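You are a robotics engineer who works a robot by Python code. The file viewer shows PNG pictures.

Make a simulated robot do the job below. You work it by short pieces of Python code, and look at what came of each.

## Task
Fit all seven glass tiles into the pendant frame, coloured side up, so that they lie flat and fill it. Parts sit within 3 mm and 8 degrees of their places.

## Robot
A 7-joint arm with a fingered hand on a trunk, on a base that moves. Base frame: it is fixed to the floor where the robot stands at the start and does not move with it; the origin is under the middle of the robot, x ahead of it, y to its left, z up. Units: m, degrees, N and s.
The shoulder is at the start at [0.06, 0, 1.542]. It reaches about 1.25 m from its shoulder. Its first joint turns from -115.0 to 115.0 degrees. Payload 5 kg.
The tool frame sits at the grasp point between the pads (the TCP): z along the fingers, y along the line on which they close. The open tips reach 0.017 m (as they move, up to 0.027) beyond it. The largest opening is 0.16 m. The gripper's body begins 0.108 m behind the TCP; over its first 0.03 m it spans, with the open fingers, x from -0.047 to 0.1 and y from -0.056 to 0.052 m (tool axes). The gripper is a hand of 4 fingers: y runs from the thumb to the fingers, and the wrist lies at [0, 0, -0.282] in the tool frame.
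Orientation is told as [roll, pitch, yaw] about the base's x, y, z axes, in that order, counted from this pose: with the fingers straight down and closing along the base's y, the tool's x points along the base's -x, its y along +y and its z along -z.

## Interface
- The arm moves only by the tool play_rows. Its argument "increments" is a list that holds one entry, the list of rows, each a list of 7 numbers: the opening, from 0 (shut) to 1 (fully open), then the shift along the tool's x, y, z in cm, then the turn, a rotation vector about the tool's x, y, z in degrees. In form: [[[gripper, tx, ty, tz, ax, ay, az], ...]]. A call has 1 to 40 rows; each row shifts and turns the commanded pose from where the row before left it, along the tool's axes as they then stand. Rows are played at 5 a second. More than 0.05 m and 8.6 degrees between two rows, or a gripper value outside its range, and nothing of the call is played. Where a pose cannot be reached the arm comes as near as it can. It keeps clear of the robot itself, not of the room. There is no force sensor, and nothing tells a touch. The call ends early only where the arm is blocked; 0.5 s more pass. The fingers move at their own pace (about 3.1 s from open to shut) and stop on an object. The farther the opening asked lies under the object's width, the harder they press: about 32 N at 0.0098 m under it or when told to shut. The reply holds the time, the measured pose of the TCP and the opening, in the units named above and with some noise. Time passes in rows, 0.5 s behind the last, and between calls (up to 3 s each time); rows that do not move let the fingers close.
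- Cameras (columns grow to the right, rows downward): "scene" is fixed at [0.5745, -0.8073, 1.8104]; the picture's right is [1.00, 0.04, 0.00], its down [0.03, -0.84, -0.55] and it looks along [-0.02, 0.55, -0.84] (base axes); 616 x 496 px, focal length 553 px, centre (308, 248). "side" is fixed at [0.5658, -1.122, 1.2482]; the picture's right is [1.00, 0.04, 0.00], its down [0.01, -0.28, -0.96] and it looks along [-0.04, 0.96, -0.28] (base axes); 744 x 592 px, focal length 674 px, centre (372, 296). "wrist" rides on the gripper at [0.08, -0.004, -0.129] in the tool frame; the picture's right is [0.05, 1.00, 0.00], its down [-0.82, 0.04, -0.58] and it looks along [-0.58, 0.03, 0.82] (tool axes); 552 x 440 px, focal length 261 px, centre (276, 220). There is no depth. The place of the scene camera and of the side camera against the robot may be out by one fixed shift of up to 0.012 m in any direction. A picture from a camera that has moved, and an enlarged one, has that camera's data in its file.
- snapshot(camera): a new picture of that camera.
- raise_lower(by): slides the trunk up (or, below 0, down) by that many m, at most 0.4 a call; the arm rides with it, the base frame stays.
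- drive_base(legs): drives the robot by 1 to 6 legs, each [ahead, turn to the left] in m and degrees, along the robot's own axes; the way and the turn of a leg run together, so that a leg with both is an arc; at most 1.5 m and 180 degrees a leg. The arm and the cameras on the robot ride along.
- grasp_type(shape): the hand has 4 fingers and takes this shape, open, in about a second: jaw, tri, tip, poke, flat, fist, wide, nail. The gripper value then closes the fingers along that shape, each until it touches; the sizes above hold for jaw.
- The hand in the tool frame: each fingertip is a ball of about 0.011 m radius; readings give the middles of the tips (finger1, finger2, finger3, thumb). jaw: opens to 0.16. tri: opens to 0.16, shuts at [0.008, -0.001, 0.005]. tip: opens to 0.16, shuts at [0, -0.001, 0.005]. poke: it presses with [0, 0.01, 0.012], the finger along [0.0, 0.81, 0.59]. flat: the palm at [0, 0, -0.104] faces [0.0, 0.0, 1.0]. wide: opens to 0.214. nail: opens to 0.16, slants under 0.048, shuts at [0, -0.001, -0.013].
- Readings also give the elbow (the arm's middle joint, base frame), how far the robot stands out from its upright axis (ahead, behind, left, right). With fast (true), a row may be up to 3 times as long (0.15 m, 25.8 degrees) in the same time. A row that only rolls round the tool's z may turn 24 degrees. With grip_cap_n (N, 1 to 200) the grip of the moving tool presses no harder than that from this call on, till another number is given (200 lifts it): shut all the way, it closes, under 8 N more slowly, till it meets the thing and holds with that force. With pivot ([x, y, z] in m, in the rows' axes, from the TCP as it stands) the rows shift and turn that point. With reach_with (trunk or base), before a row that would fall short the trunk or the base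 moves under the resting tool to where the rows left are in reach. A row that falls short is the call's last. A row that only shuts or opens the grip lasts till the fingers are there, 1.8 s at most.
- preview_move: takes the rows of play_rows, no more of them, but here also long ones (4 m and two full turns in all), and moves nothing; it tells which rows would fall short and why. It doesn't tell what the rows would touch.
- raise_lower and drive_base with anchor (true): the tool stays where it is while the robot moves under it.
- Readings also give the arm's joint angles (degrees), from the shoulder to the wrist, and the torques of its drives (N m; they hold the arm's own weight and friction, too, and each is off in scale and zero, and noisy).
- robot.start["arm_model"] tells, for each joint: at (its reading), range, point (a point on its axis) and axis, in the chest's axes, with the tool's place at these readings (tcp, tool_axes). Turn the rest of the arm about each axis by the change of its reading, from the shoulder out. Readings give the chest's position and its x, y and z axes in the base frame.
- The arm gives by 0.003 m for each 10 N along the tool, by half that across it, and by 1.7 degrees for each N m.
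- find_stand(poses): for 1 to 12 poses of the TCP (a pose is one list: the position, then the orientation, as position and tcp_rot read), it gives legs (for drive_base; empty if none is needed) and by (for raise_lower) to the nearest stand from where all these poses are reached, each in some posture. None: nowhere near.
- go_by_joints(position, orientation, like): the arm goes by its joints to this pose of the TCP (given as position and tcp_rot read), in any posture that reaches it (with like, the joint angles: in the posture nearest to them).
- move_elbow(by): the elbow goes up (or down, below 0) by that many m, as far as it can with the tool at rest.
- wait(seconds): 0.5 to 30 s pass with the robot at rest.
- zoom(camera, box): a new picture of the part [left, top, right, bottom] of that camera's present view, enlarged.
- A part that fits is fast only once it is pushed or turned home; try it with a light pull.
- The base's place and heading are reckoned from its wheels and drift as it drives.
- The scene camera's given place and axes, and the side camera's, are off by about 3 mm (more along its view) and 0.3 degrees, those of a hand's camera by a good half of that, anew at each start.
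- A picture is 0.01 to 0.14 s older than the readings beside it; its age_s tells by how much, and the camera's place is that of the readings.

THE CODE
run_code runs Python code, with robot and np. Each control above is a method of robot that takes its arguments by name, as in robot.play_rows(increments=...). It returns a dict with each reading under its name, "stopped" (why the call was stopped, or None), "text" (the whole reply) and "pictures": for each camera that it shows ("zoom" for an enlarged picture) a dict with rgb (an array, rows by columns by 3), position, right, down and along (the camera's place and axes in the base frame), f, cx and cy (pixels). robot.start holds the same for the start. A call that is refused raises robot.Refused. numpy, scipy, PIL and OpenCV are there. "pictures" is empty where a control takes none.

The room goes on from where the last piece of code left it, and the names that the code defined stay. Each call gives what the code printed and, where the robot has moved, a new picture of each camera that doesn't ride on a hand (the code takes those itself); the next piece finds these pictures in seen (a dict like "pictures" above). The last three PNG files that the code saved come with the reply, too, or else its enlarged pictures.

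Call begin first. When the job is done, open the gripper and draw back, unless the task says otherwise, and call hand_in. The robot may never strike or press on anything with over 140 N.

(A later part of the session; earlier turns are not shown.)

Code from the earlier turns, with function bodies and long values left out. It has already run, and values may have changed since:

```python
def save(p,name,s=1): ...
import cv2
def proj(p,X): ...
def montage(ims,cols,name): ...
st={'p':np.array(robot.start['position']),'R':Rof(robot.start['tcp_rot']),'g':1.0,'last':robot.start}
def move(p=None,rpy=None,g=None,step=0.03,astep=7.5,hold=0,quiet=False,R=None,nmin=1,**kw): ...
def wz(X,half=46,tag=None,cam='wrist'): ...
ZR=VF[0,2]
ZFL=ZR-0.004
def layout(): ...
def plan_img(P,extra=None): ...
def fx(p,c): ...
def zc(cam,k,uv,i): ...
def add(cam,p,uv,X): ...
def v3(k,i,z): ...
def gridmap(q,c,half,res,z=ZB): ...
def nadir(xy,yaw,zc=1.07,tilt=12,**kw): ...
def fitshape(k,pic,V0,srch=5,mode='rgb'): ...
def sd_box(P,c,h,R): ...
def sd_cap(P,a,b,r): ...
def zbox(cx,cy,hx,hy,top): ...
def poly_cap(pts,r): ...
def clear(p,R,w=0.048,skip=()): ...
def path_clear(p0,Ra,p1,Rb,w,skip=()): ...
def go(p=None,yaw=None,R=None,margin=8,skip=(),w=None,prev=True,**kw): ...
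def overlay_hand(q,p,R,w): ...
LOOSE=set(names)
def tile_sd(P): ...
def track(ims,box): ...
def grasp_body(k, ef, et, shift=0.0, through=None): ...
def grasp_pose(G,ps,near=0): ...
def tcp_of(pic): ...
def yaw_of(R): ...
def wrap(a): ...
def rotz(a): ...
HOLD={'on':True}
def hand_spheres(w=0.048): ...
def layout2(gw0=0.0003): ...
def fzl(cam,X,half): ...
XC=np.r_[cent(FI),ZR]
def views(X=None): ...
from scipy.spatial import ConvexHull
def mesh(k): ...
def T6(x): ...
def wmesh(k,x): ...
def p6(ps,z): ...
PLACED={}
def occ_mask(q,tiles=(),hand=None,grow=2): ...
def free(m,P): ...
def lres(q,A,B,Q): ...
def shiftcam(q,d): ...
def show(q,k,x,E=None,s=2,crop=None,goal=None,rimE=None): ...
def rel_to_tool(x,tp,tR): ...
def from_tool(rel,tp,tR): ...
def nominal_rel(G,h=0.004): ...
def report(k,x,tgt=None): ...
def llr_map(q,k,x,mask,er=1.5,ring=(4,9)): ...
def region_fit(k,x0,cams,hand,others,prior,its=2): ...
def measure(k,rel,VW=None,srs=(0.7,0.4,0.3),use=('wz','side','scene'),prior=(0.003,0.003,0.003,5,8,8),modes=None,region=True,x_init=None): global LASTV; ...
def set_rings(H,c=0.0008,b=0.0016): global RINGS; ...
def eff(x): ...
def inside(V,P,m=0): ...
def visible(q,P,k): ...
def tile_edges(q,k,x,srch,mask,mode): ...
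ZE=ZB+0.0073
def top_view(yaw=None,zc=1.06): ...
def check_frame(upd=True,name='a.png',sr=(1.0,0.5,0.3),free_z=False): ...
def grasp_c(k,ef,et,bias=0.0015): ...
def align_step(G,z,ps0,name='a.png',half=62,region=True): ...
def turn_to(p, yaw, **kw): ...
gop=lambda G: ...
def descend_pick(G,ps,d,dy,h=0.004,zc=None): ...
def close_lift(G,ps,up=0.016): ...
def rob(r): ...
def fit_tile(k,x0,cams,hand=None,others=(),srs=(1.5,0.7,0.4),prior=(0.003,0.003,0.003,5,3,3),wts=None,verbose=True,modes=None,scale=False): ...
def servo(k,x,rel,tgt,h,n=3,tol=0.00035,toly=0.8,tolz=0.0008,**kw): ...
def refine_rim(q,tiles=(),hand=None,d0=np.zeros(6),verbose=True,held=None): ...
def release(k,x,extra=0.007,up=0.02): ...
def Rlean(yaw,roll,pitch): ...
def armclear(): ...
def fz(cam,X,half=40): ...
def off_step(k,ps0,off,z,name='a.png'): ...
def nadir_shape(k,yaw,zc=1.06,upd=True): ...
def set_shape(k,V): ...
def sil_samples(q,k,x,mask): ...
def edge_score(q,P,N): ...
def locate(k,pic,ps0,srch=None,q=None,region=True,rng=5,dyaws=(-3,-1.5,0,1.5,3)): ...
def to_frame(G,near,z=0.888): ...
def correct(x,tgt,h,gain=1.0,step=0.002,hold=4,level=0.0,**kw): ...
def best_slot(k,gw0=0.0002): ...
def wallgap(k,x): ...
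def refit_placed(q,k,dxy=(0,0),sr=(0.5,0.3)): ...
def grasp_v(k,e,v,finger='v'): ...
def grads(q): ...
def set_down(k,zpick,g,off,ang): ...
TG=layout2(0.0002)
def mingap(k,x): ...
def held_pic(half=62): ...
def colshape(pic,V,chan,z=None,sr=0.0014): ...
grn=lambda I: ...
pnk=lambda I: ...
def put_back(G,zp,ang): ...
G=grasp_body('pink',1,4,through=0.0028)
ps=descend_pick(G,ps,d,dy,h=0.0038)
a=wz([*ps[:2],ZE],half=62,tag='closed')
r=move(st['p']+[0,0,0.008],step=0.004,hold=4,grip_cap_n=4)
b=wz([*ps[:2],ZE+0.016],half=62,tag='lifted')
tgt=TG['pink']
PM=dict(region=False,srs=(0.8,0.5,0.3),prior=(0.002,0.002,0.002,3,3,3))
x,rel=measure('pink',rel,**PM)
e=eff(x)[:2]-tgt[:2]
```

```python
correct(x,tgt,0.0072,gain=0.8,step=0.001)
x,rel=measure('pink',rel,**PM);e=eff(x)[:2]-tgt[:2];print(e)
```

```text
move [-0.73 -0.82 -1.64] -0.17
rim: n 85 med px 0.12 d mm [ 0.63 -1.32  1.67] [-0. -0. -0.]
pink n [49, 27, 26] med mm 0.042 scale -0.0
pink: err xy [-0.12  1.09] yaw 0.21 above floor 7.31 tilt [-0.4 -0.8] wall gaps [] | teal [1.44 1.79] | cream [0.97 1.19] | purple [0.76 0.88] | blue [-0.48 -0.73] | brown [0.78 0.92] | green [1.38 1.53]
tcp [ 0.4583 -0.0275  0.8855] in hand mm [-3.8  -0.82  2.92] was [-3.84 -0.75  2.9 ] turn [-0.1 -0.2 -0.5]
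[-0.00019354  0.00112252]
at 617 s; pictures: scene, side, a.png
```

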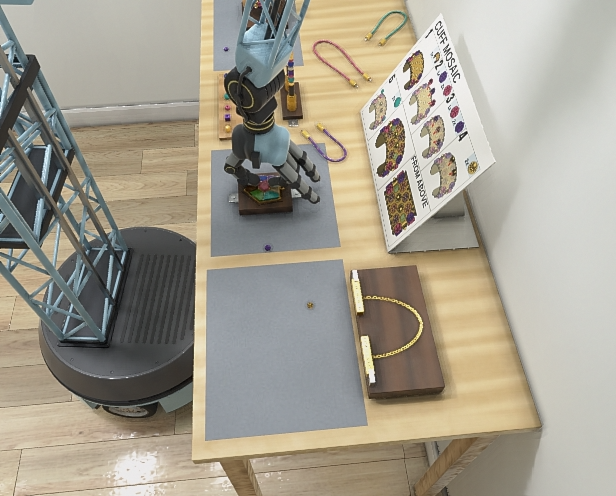

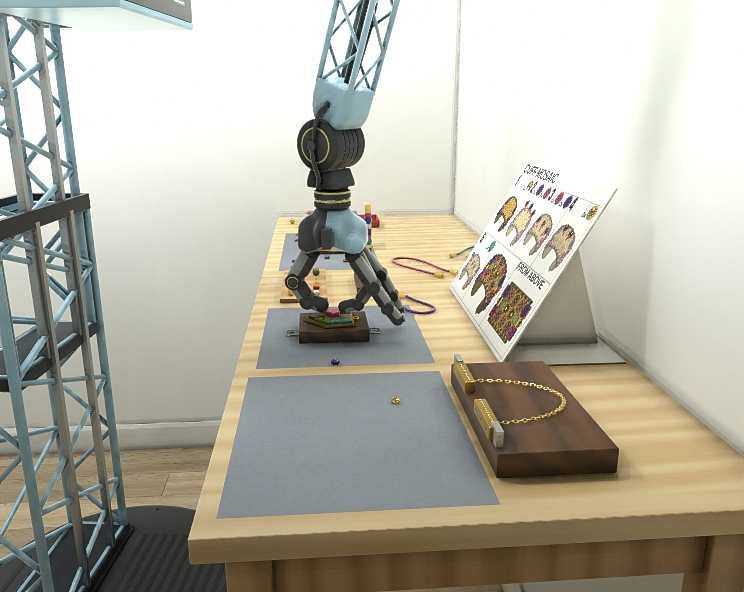

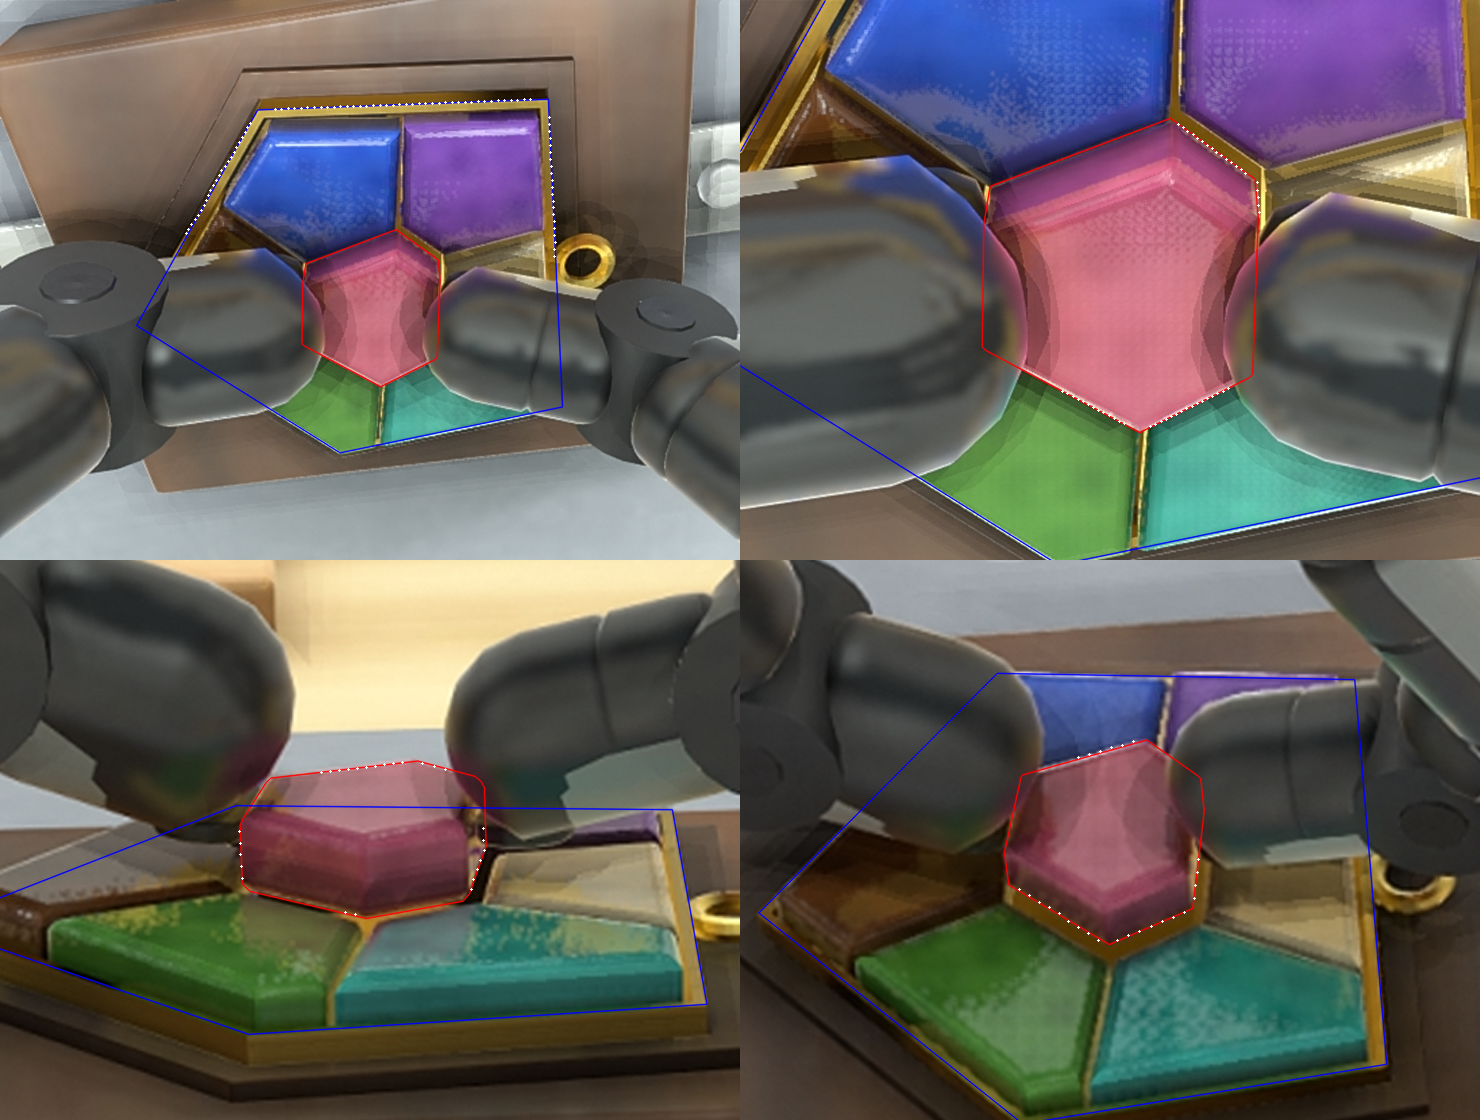

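```python
move(st['p']+[0.0001,-0.0009,0],step=0.0005,hold=3,quiet=True)
x,rel=measure('pink',rel,**PM);e=eff(x)[:2]-tgt[:2];print(e)
if np.linalg.norm(e)<0.0007:
    correct(x,tgt,0.0052,gain=0.4,step=0.0007)
    x,rel=measure('pink',rel,**PM);e=eff(x)[:2]-tgt[:2];print(e)
```

```text
rim: n 88 med px 0.12 d mm [-0.03 -0.11  0.59] [-0.    0.    0.01]
pink n [77, 25, 26] med mm 0.061 scale -0.0
pink: err xy [0.03 0.13] yaw -0.41 above floor 7.15 tilt [ 0.2 -0.1] wall gaps [] | teal [0.49 0.97] | cream [0.71 1.11] | purple [1.32 1.55] | blue [0.37 0.3 ] | brown [0.95 1.22] | green [0.58 0.91]
tcp [ 0.4584 -0.0285  0.885 ] in hand mm [-3.69 -0.83  2.68] was [-3.8  -0.82  2.92] turn [0.8 0.7 0.6]
[2.41397031e-05 1.10454352e-04]
  move [-0.01 -0.05 -1.95] 0.17
rim: n 90 med px 0.13 d mm [-0.61  0.86  1.55] [0. 0. 0.]
pink n [77, 18, 13] med mm 0.014 scale -0.0
pink: err xy [ 0.41 -0.57] yaw -0.46 above floor 5.71 tilt [1.1 0.1] wall gaps [] | teal [-0.31  0.17] | cream [0.31 0.72] | purple [1.61 1.84] | blue [1.16 1.1 ] | brown [1.39 1.67] | green [0.22 0.57]
tcp [ 0.4588 -0.0292  0.8837] in hand mm [-3.72 -0.82  2.81] was [-3.69 -0.83  2.68] turn [0.4 0.8 0.1]
[ 0.00042154 -0.00067116]
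at 620 s; pictures: scene, side, a.png
```

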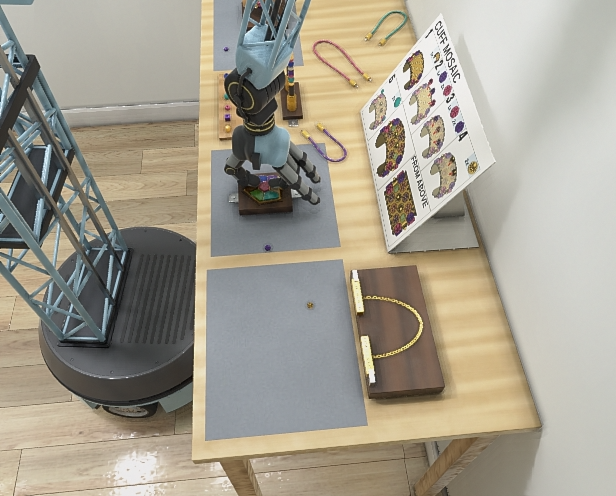

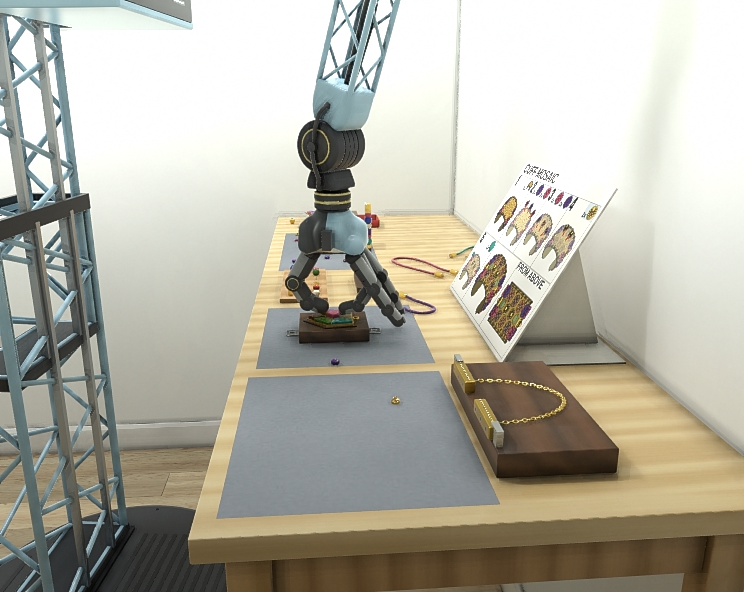

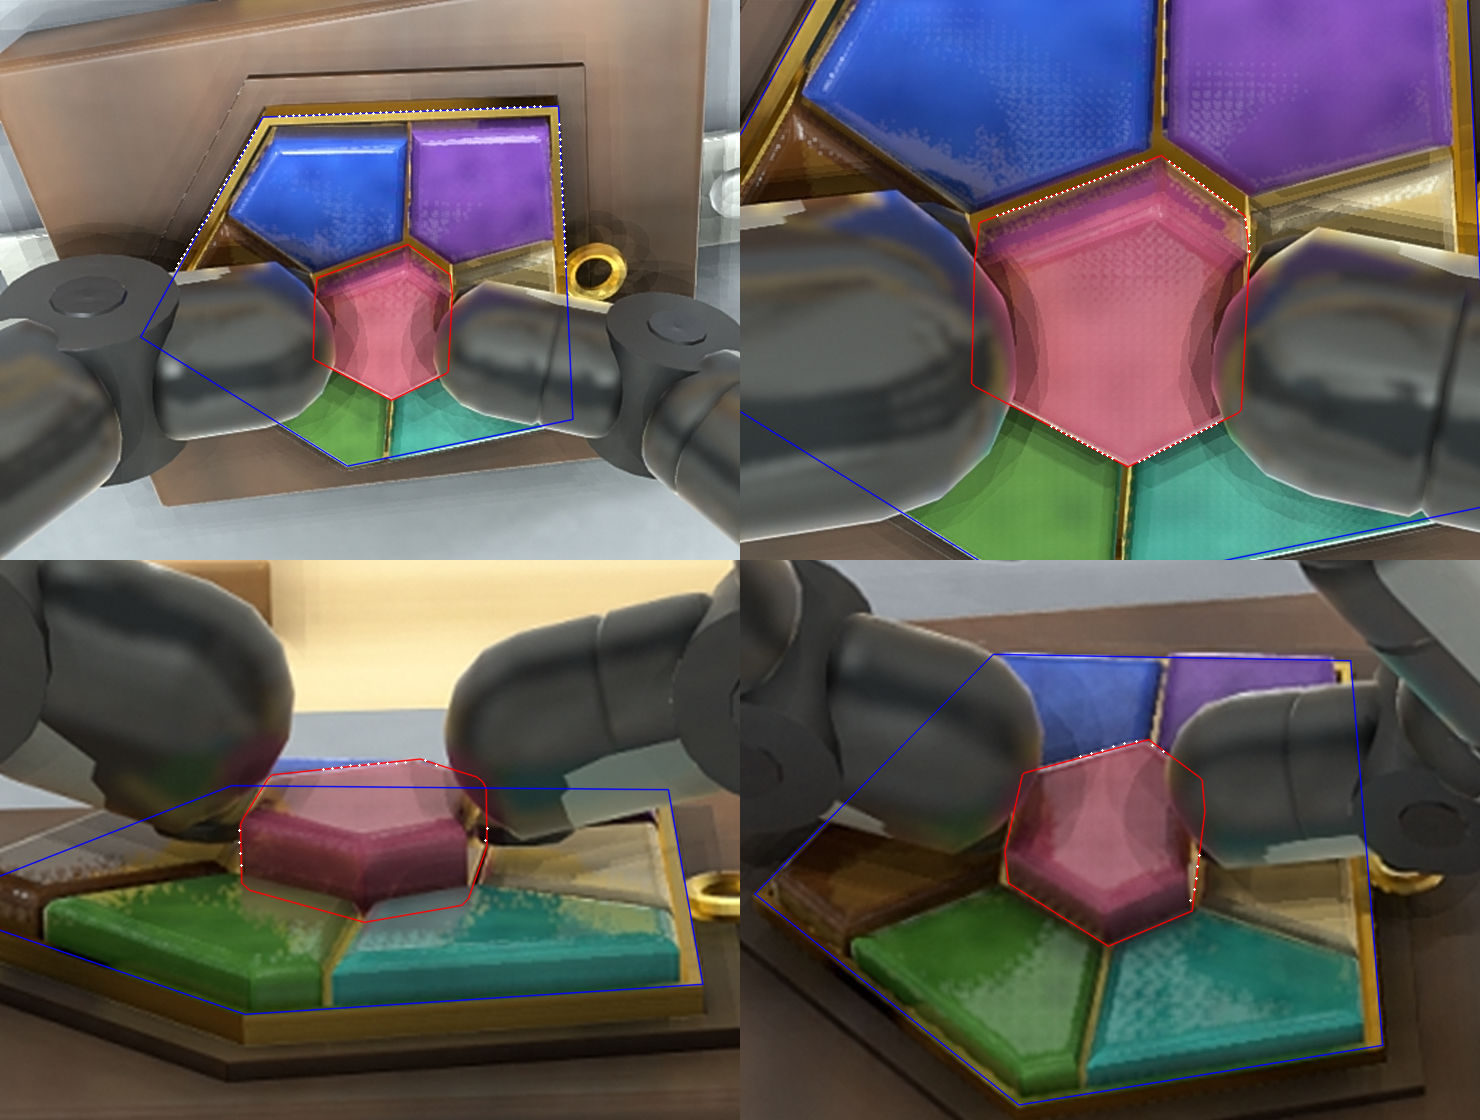

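```python
move(st['p']+[-0.0002,0.0003,-0.0012],step=0.0005,hold=4,quiet=True)
x,rel=measure('pink',rel,**PM);e=eff(x)[:2]-tgt[:2];print(e,st['last']['width'],st['last']['fingertips'])
```

```text
rim: n 88 med px 0.12 d mm [ 0.91  0.75 -0.37] [ 0.   -0.    0.01]
pink n [50, 14, 8] med mm 0.03 scale 0.0
pink: err xy [ 0.82 -0.06] yaw -0.08 above floor 4.16 tilt [ 1.5 -0.5] wall gaps [] | teal [-0.06  0.36] | cream [-0.04  0.27] | purple [1.   1.16] | blue [0.89 0.72] | brown [1.79 1.99] | green [0.94 1.17]
tcp [ 0.4592 -0.0291  0.8816] in hand mm [-3.26 -0.83  2.24] was [-3.72 -0.82  2.81] turn [-0.7  0.5 -0.4]
[ 0.00078015 -0.00019499] 0.0147 [[0.03, 0.1049, -0.001], [0.0006, 0.0168, -0.0123], [-0.03, 0.1097, -0.0031], [0.0001, -0.0221, -0.0137]]
at 621 s; pictures: scene, side, a.png
```

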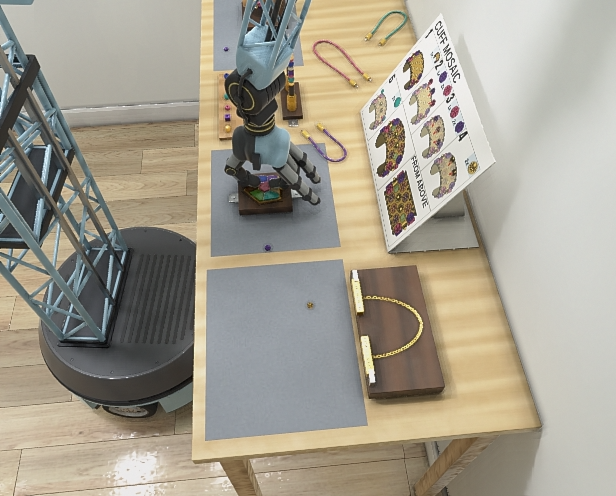

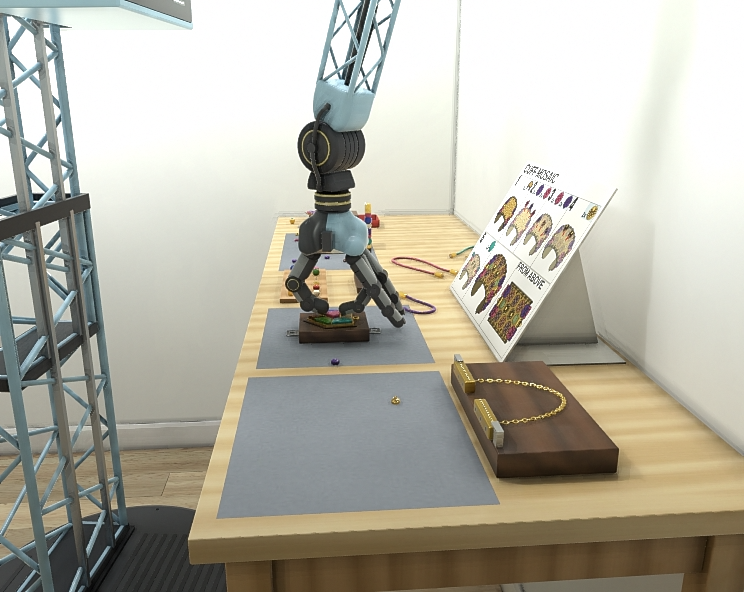

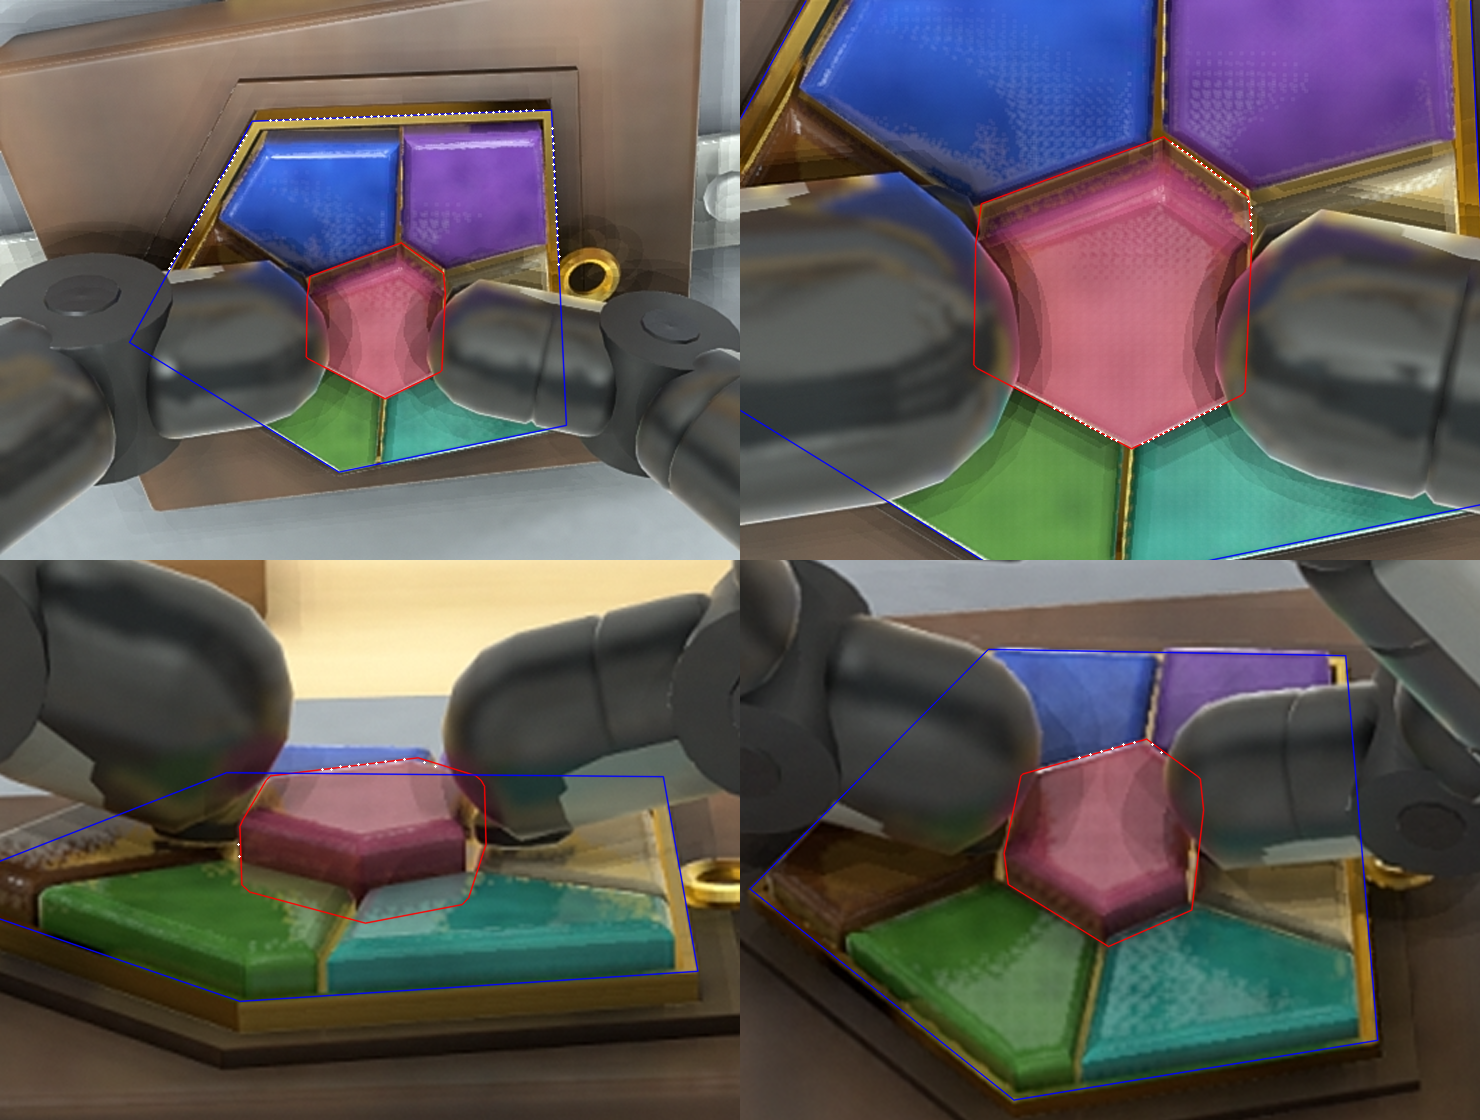

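```python
move(st['p']+[-0.0003,0.0001,0],step=0.0005,hold=2,quiet=True)
release('pink',p6(tgt,ZFL),extra=0.005)
s1=fz('side',XC,45)['rgb']
st['yaw']=yaw_of(st['R'])
top_view(-92)
q=check_frame()
save(cv2.resize(s1,None,fx=1.6,fy=1.6,interpolation=cv2.INTER_CUBIC),'b.png')
```

```text
t 623.7 pos [0.4579, -0.0316, 0.8803] rot [0.0, 0.6, -94.5] w 0.0192 stop None q [13.4, 77.2, 7.4, 120.7, 20.6, -18.9, -26.8]
rim: n 218 med px 0.07 d mm [ 0.21  0.95 -0.2 ] [-0.    0.   -0.04]
teal: err xy [ 0.01 -0.19] yaw 0.07 above floor -0.00 tilt [0. 0.] wall gaps [-0.03, 0.2] | pink [0.07 0.08] | cream [-0.01  0.14] | green [1.2  1.13]
purple: err xy [0.02 0.23] yaw -0.34 above floor 0.00 tilt [-0. -0.] wall gaps [0.13, -0.06] | pink [2.   2.01] | cream [2.11 1.92] | blue [1.12 0.56]
brown: err xy [-0.09  0.2 ] yaw 0.08 above floor 0.00 tilt [ 0. -0.] wall gaps [0.35, 0.02] | pink [1.34 1.4 ] | blue [0.53 1.16] | green [1.76 1.46]
cream: err xy [ 0.02 -1.01] yaw 0.47 above floor -0.00 tilt [ 0. -0.] wall gaps [0.13] | pink [0.63 0.75] | teal [-0.01  0.14] | purple [2.11 1.92]
blue: err xy [ 0.06 -0.51] yaw -2.14 above floor -0.00 tilt [-0.  0.] wall gaps [0.47, 0.09] | pink [1.53 0.96] | purple [1.12 0.56] | brown [0.53 1.16]
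green: err xy [ 0.05 -0.17] yaw -0.15 above floor 0.00 tilt [-0. -0.] wall gaps [-0.0, 0.05] | pink [0.18 0.14] | brown [1.76 1.46] | teal [1.2  1.13]
pink: err xy [ 0.29 -0.78] yaw 0.75 above floor -0.00 tilt [-0. -0.] wall gaps [] | teal [0.07 0.08] | cream [0.63 0.75] | purple [2.   2.01] | blue [1.53 0.96] | brown [1.34 1.4 ] | green [0.18 0.14]
at 627 s; pictures: scene, side, a.png, b.png
```

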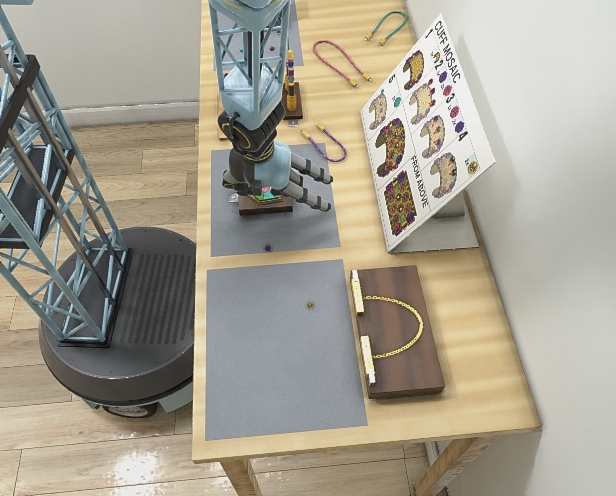

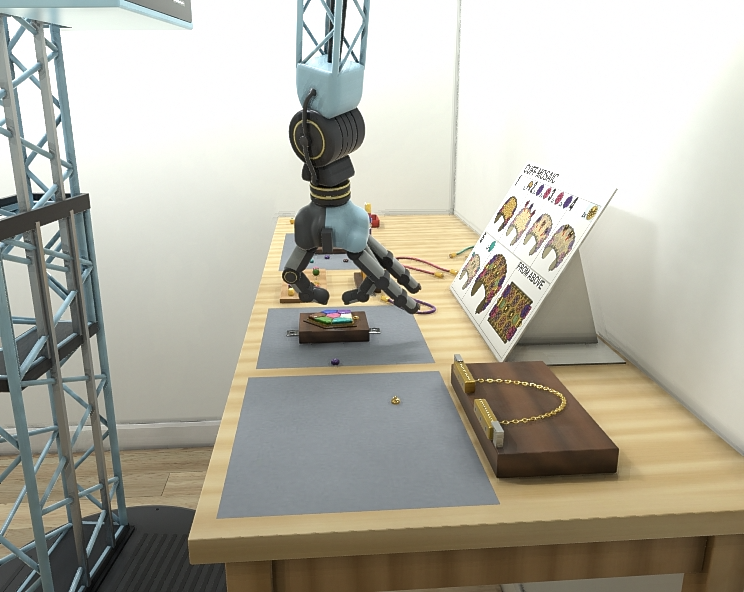

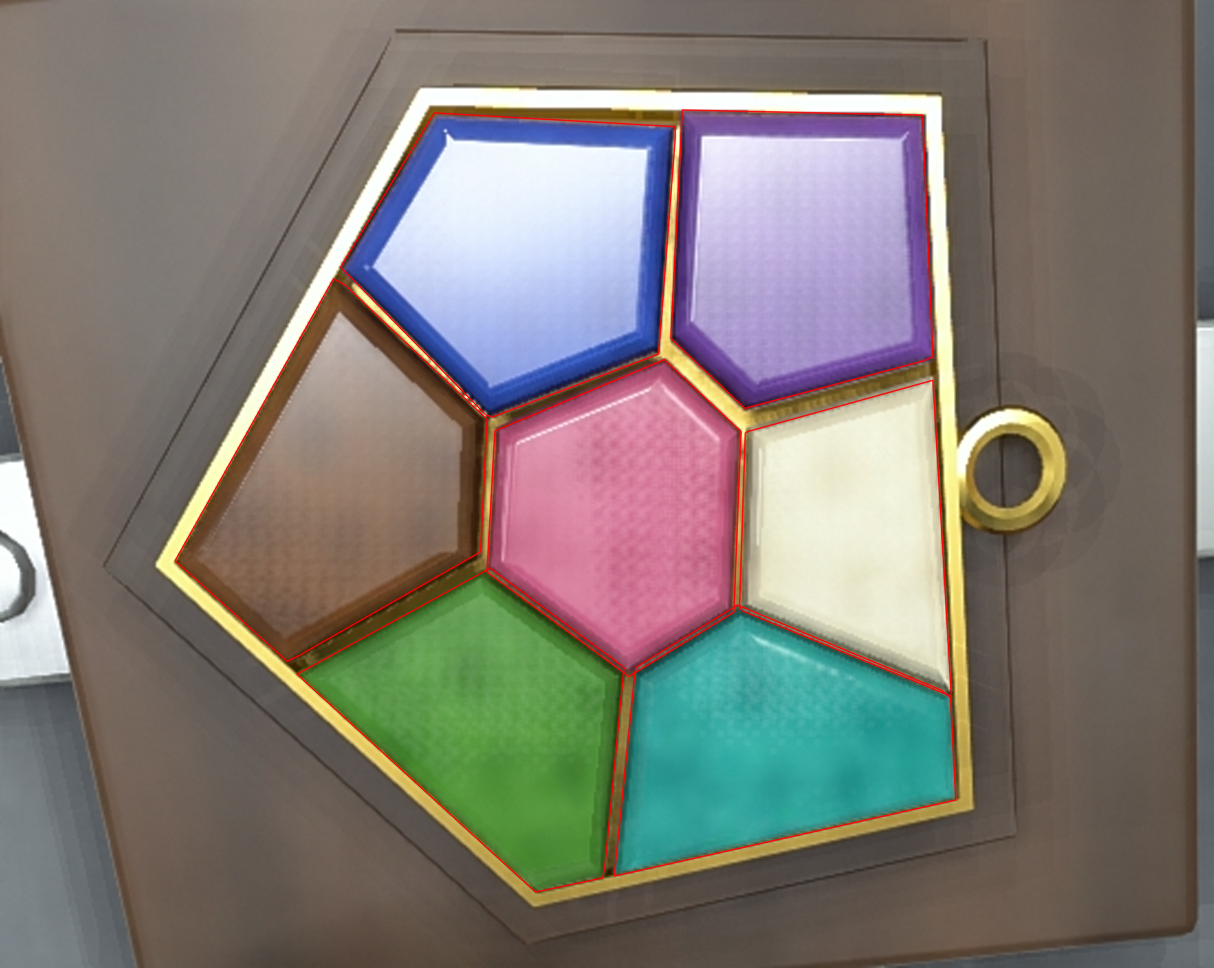

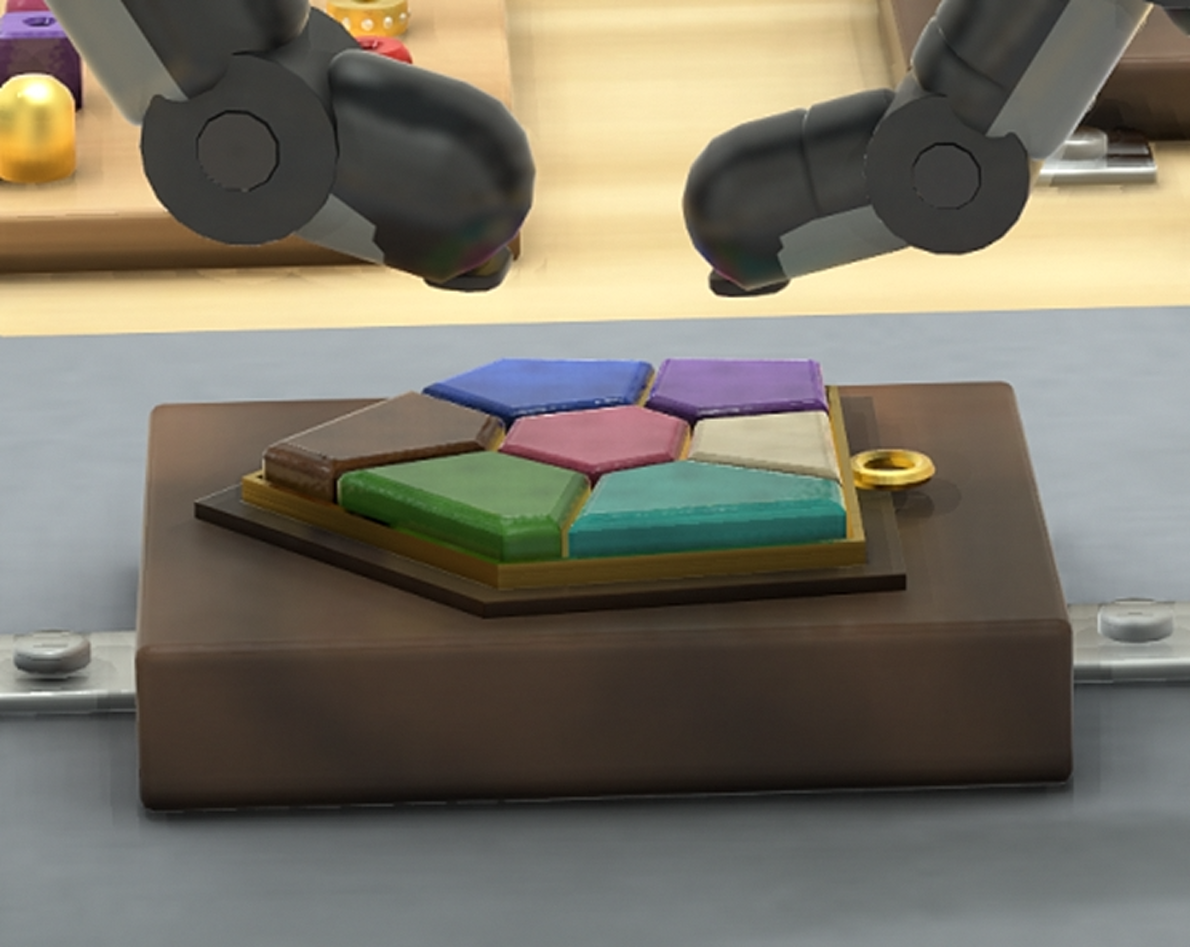

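```python
go([0.46,-0.08,1.05],yaw=-92,quiet=True)
go([0.44,-0.25,1.12],quiet=True)
r=move(g=1.0,hold=10,grip_cap_n=200);print(armclear())
ims=[]
for cam in ('side','scene'):
    c=fzl(cam,XC,45)
    im=cv2.resize(c['rgb'],None,fx=3,fy=3,interpolation=cv2.INTER_CUBIC);raw=im.copy()
    for k in PLACED:
        xx=PLACED[k].copy();xx[2]=ZFL;xx[4:]=0;M=wmesh(k,xx);T=M[M[:,2]>M[:,2].max()-1e-5]
        uv=proj(c,T);cv2.polylines(im,[np.round((uv[ConvexHull(uv).vertices]*3-0.5)*16).astype(np.int32)],True,(255,255,255) if k!='cream' else (255,0,0),1,cv2.LINE_AA,4)
    ctr=(proj(c,np.array([[*XC[:2],ZR]]))[0]*3).astype(int);hh=230 if cam=='side' else 400
    ims.append(im[max(ctr[1]-hh,0):ctr[1]+hh,max(ctr[0]-620,0):ctr[0]+620])
save(ims[0],'a.png');save(ims[1],'b.png')
now=robot.snapshot(camera='scene')['pictures']['scene']['rgb']
montage([robot.start['pictures']['scene']['rgb'],now],2,'c.png')
```

```text
t 635.0 pos [0.4475, -0.2505, 1.1229] rot [0.0, 0.2, -91.4] w 0.1599 stop None q [33.5, 45.3, 0.4, 130.7, -0.9, 4.1, -31.0]
{'sign': 0.461, 'wall': 0.427, 'spike1': 0.55, 'spike2': 0.612}
at 635 s; pictures: scene, side, a.png, b.png, c.png
```

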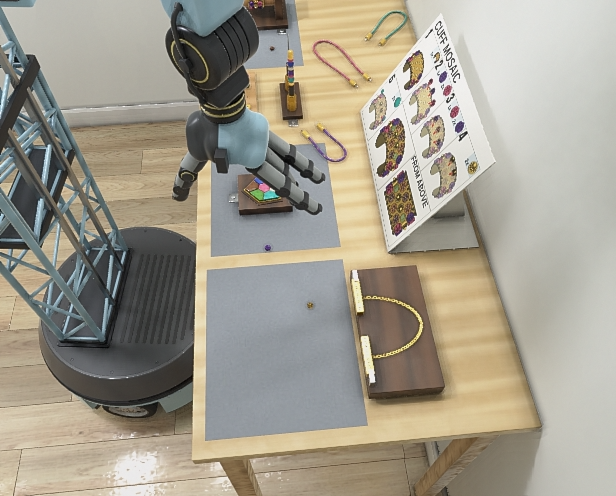

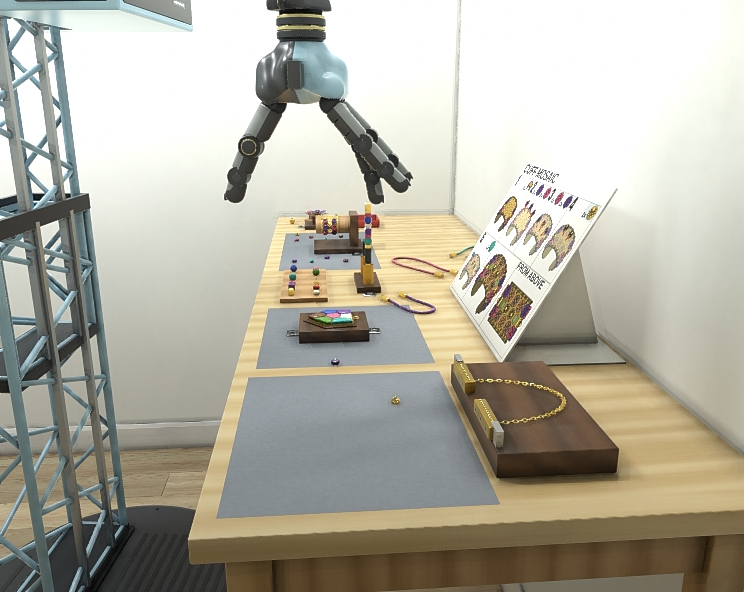

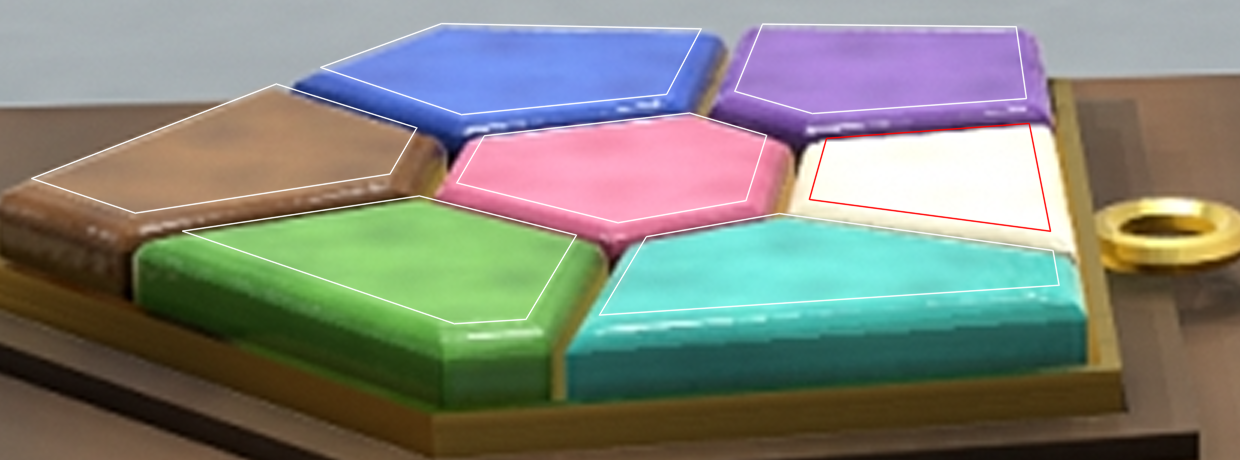

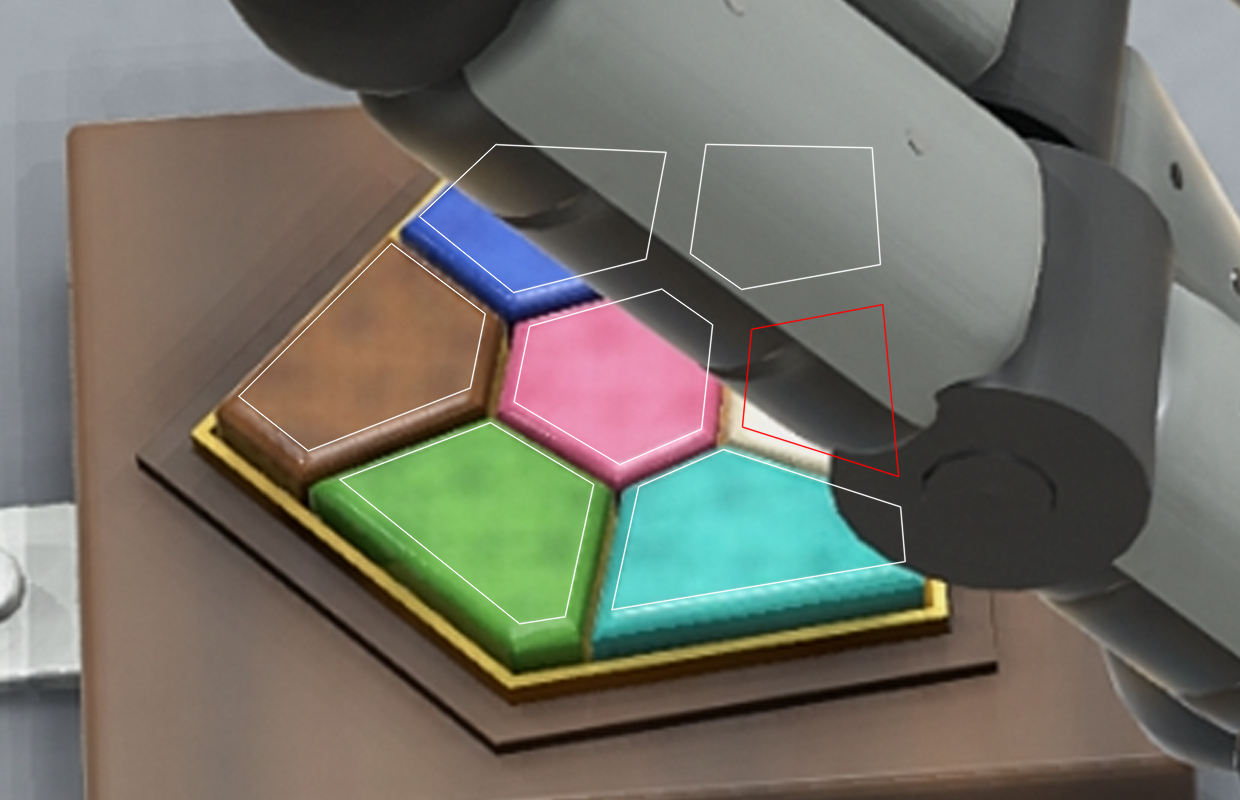

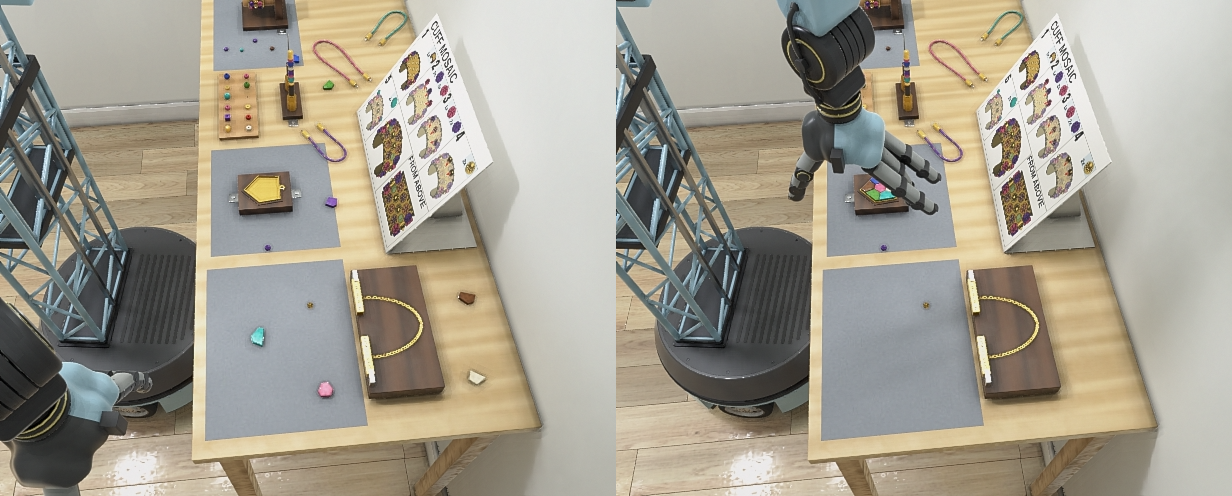

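```python
go([0.36,-0.55,1.17],quiet=True);robot.wait(seconds=2)
montage([fz('scene',XC,45)['rgb'],fz('side',XC,45)['rgb']],2,'a.png')
montage([robot.start['pictures']['side']['rgb'],robot.snapshot(camera='side')['pictures']['side']['rgb']],2,'b.png')
```

```text
at 640 s; pictures: scene, side, a.png, b.png
```

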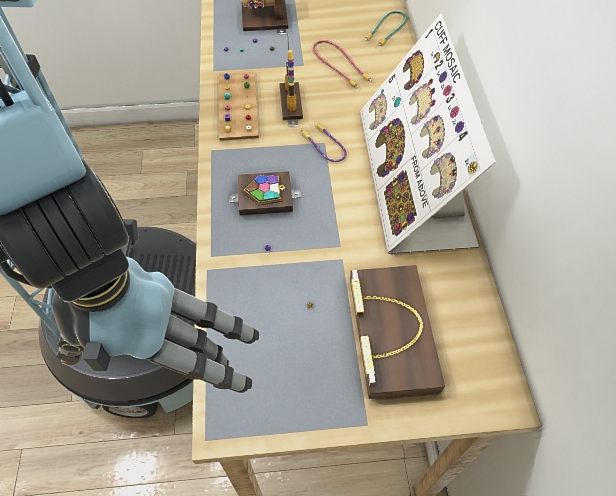

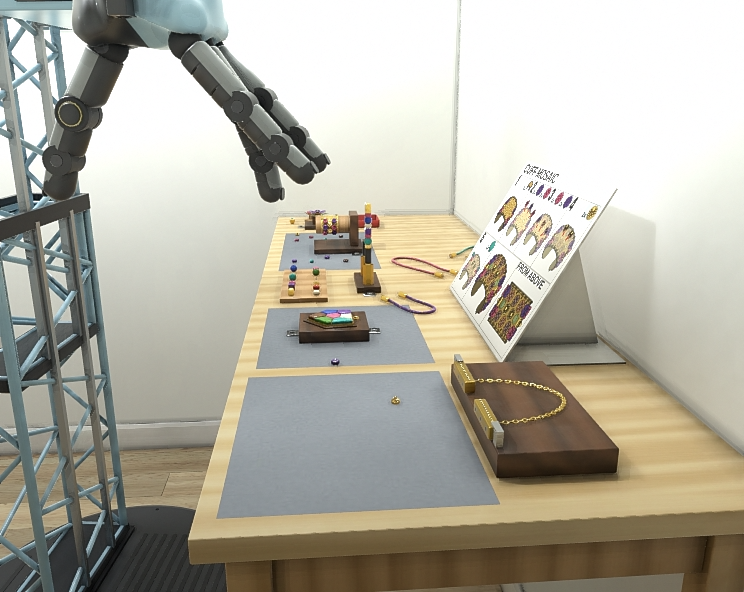

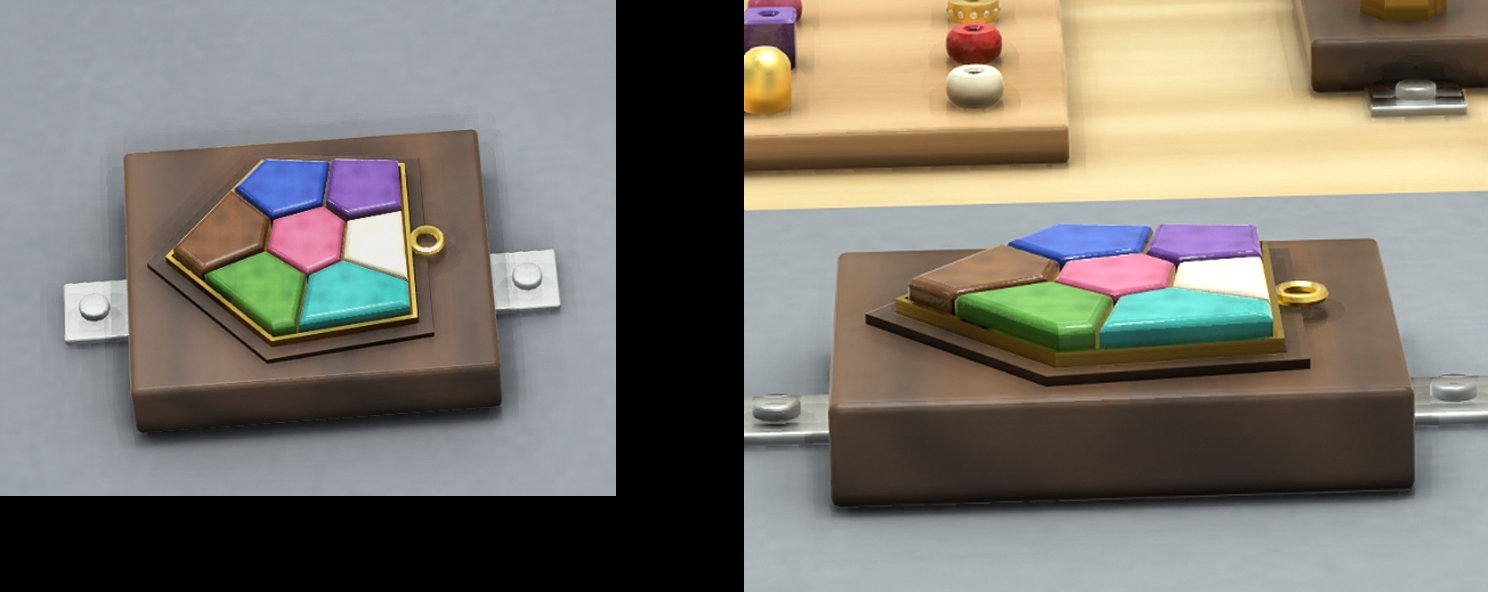

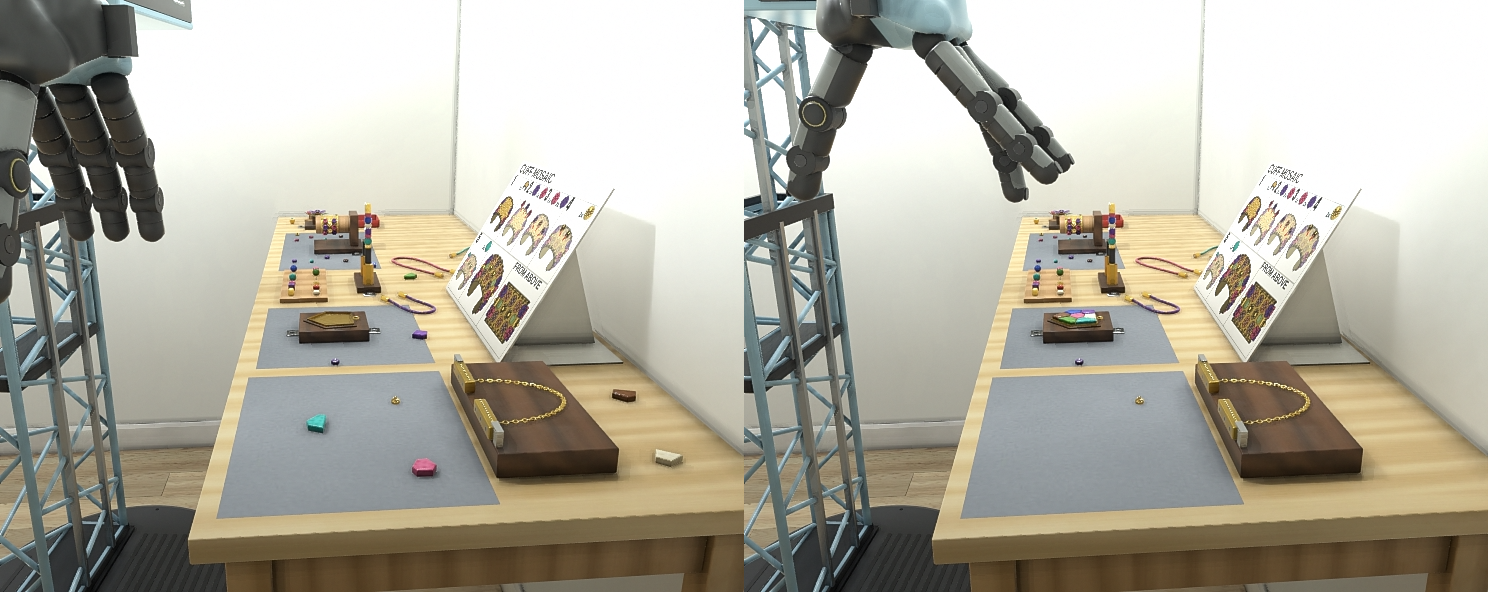

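Request:
hand_in()

```text
Handed in.
```

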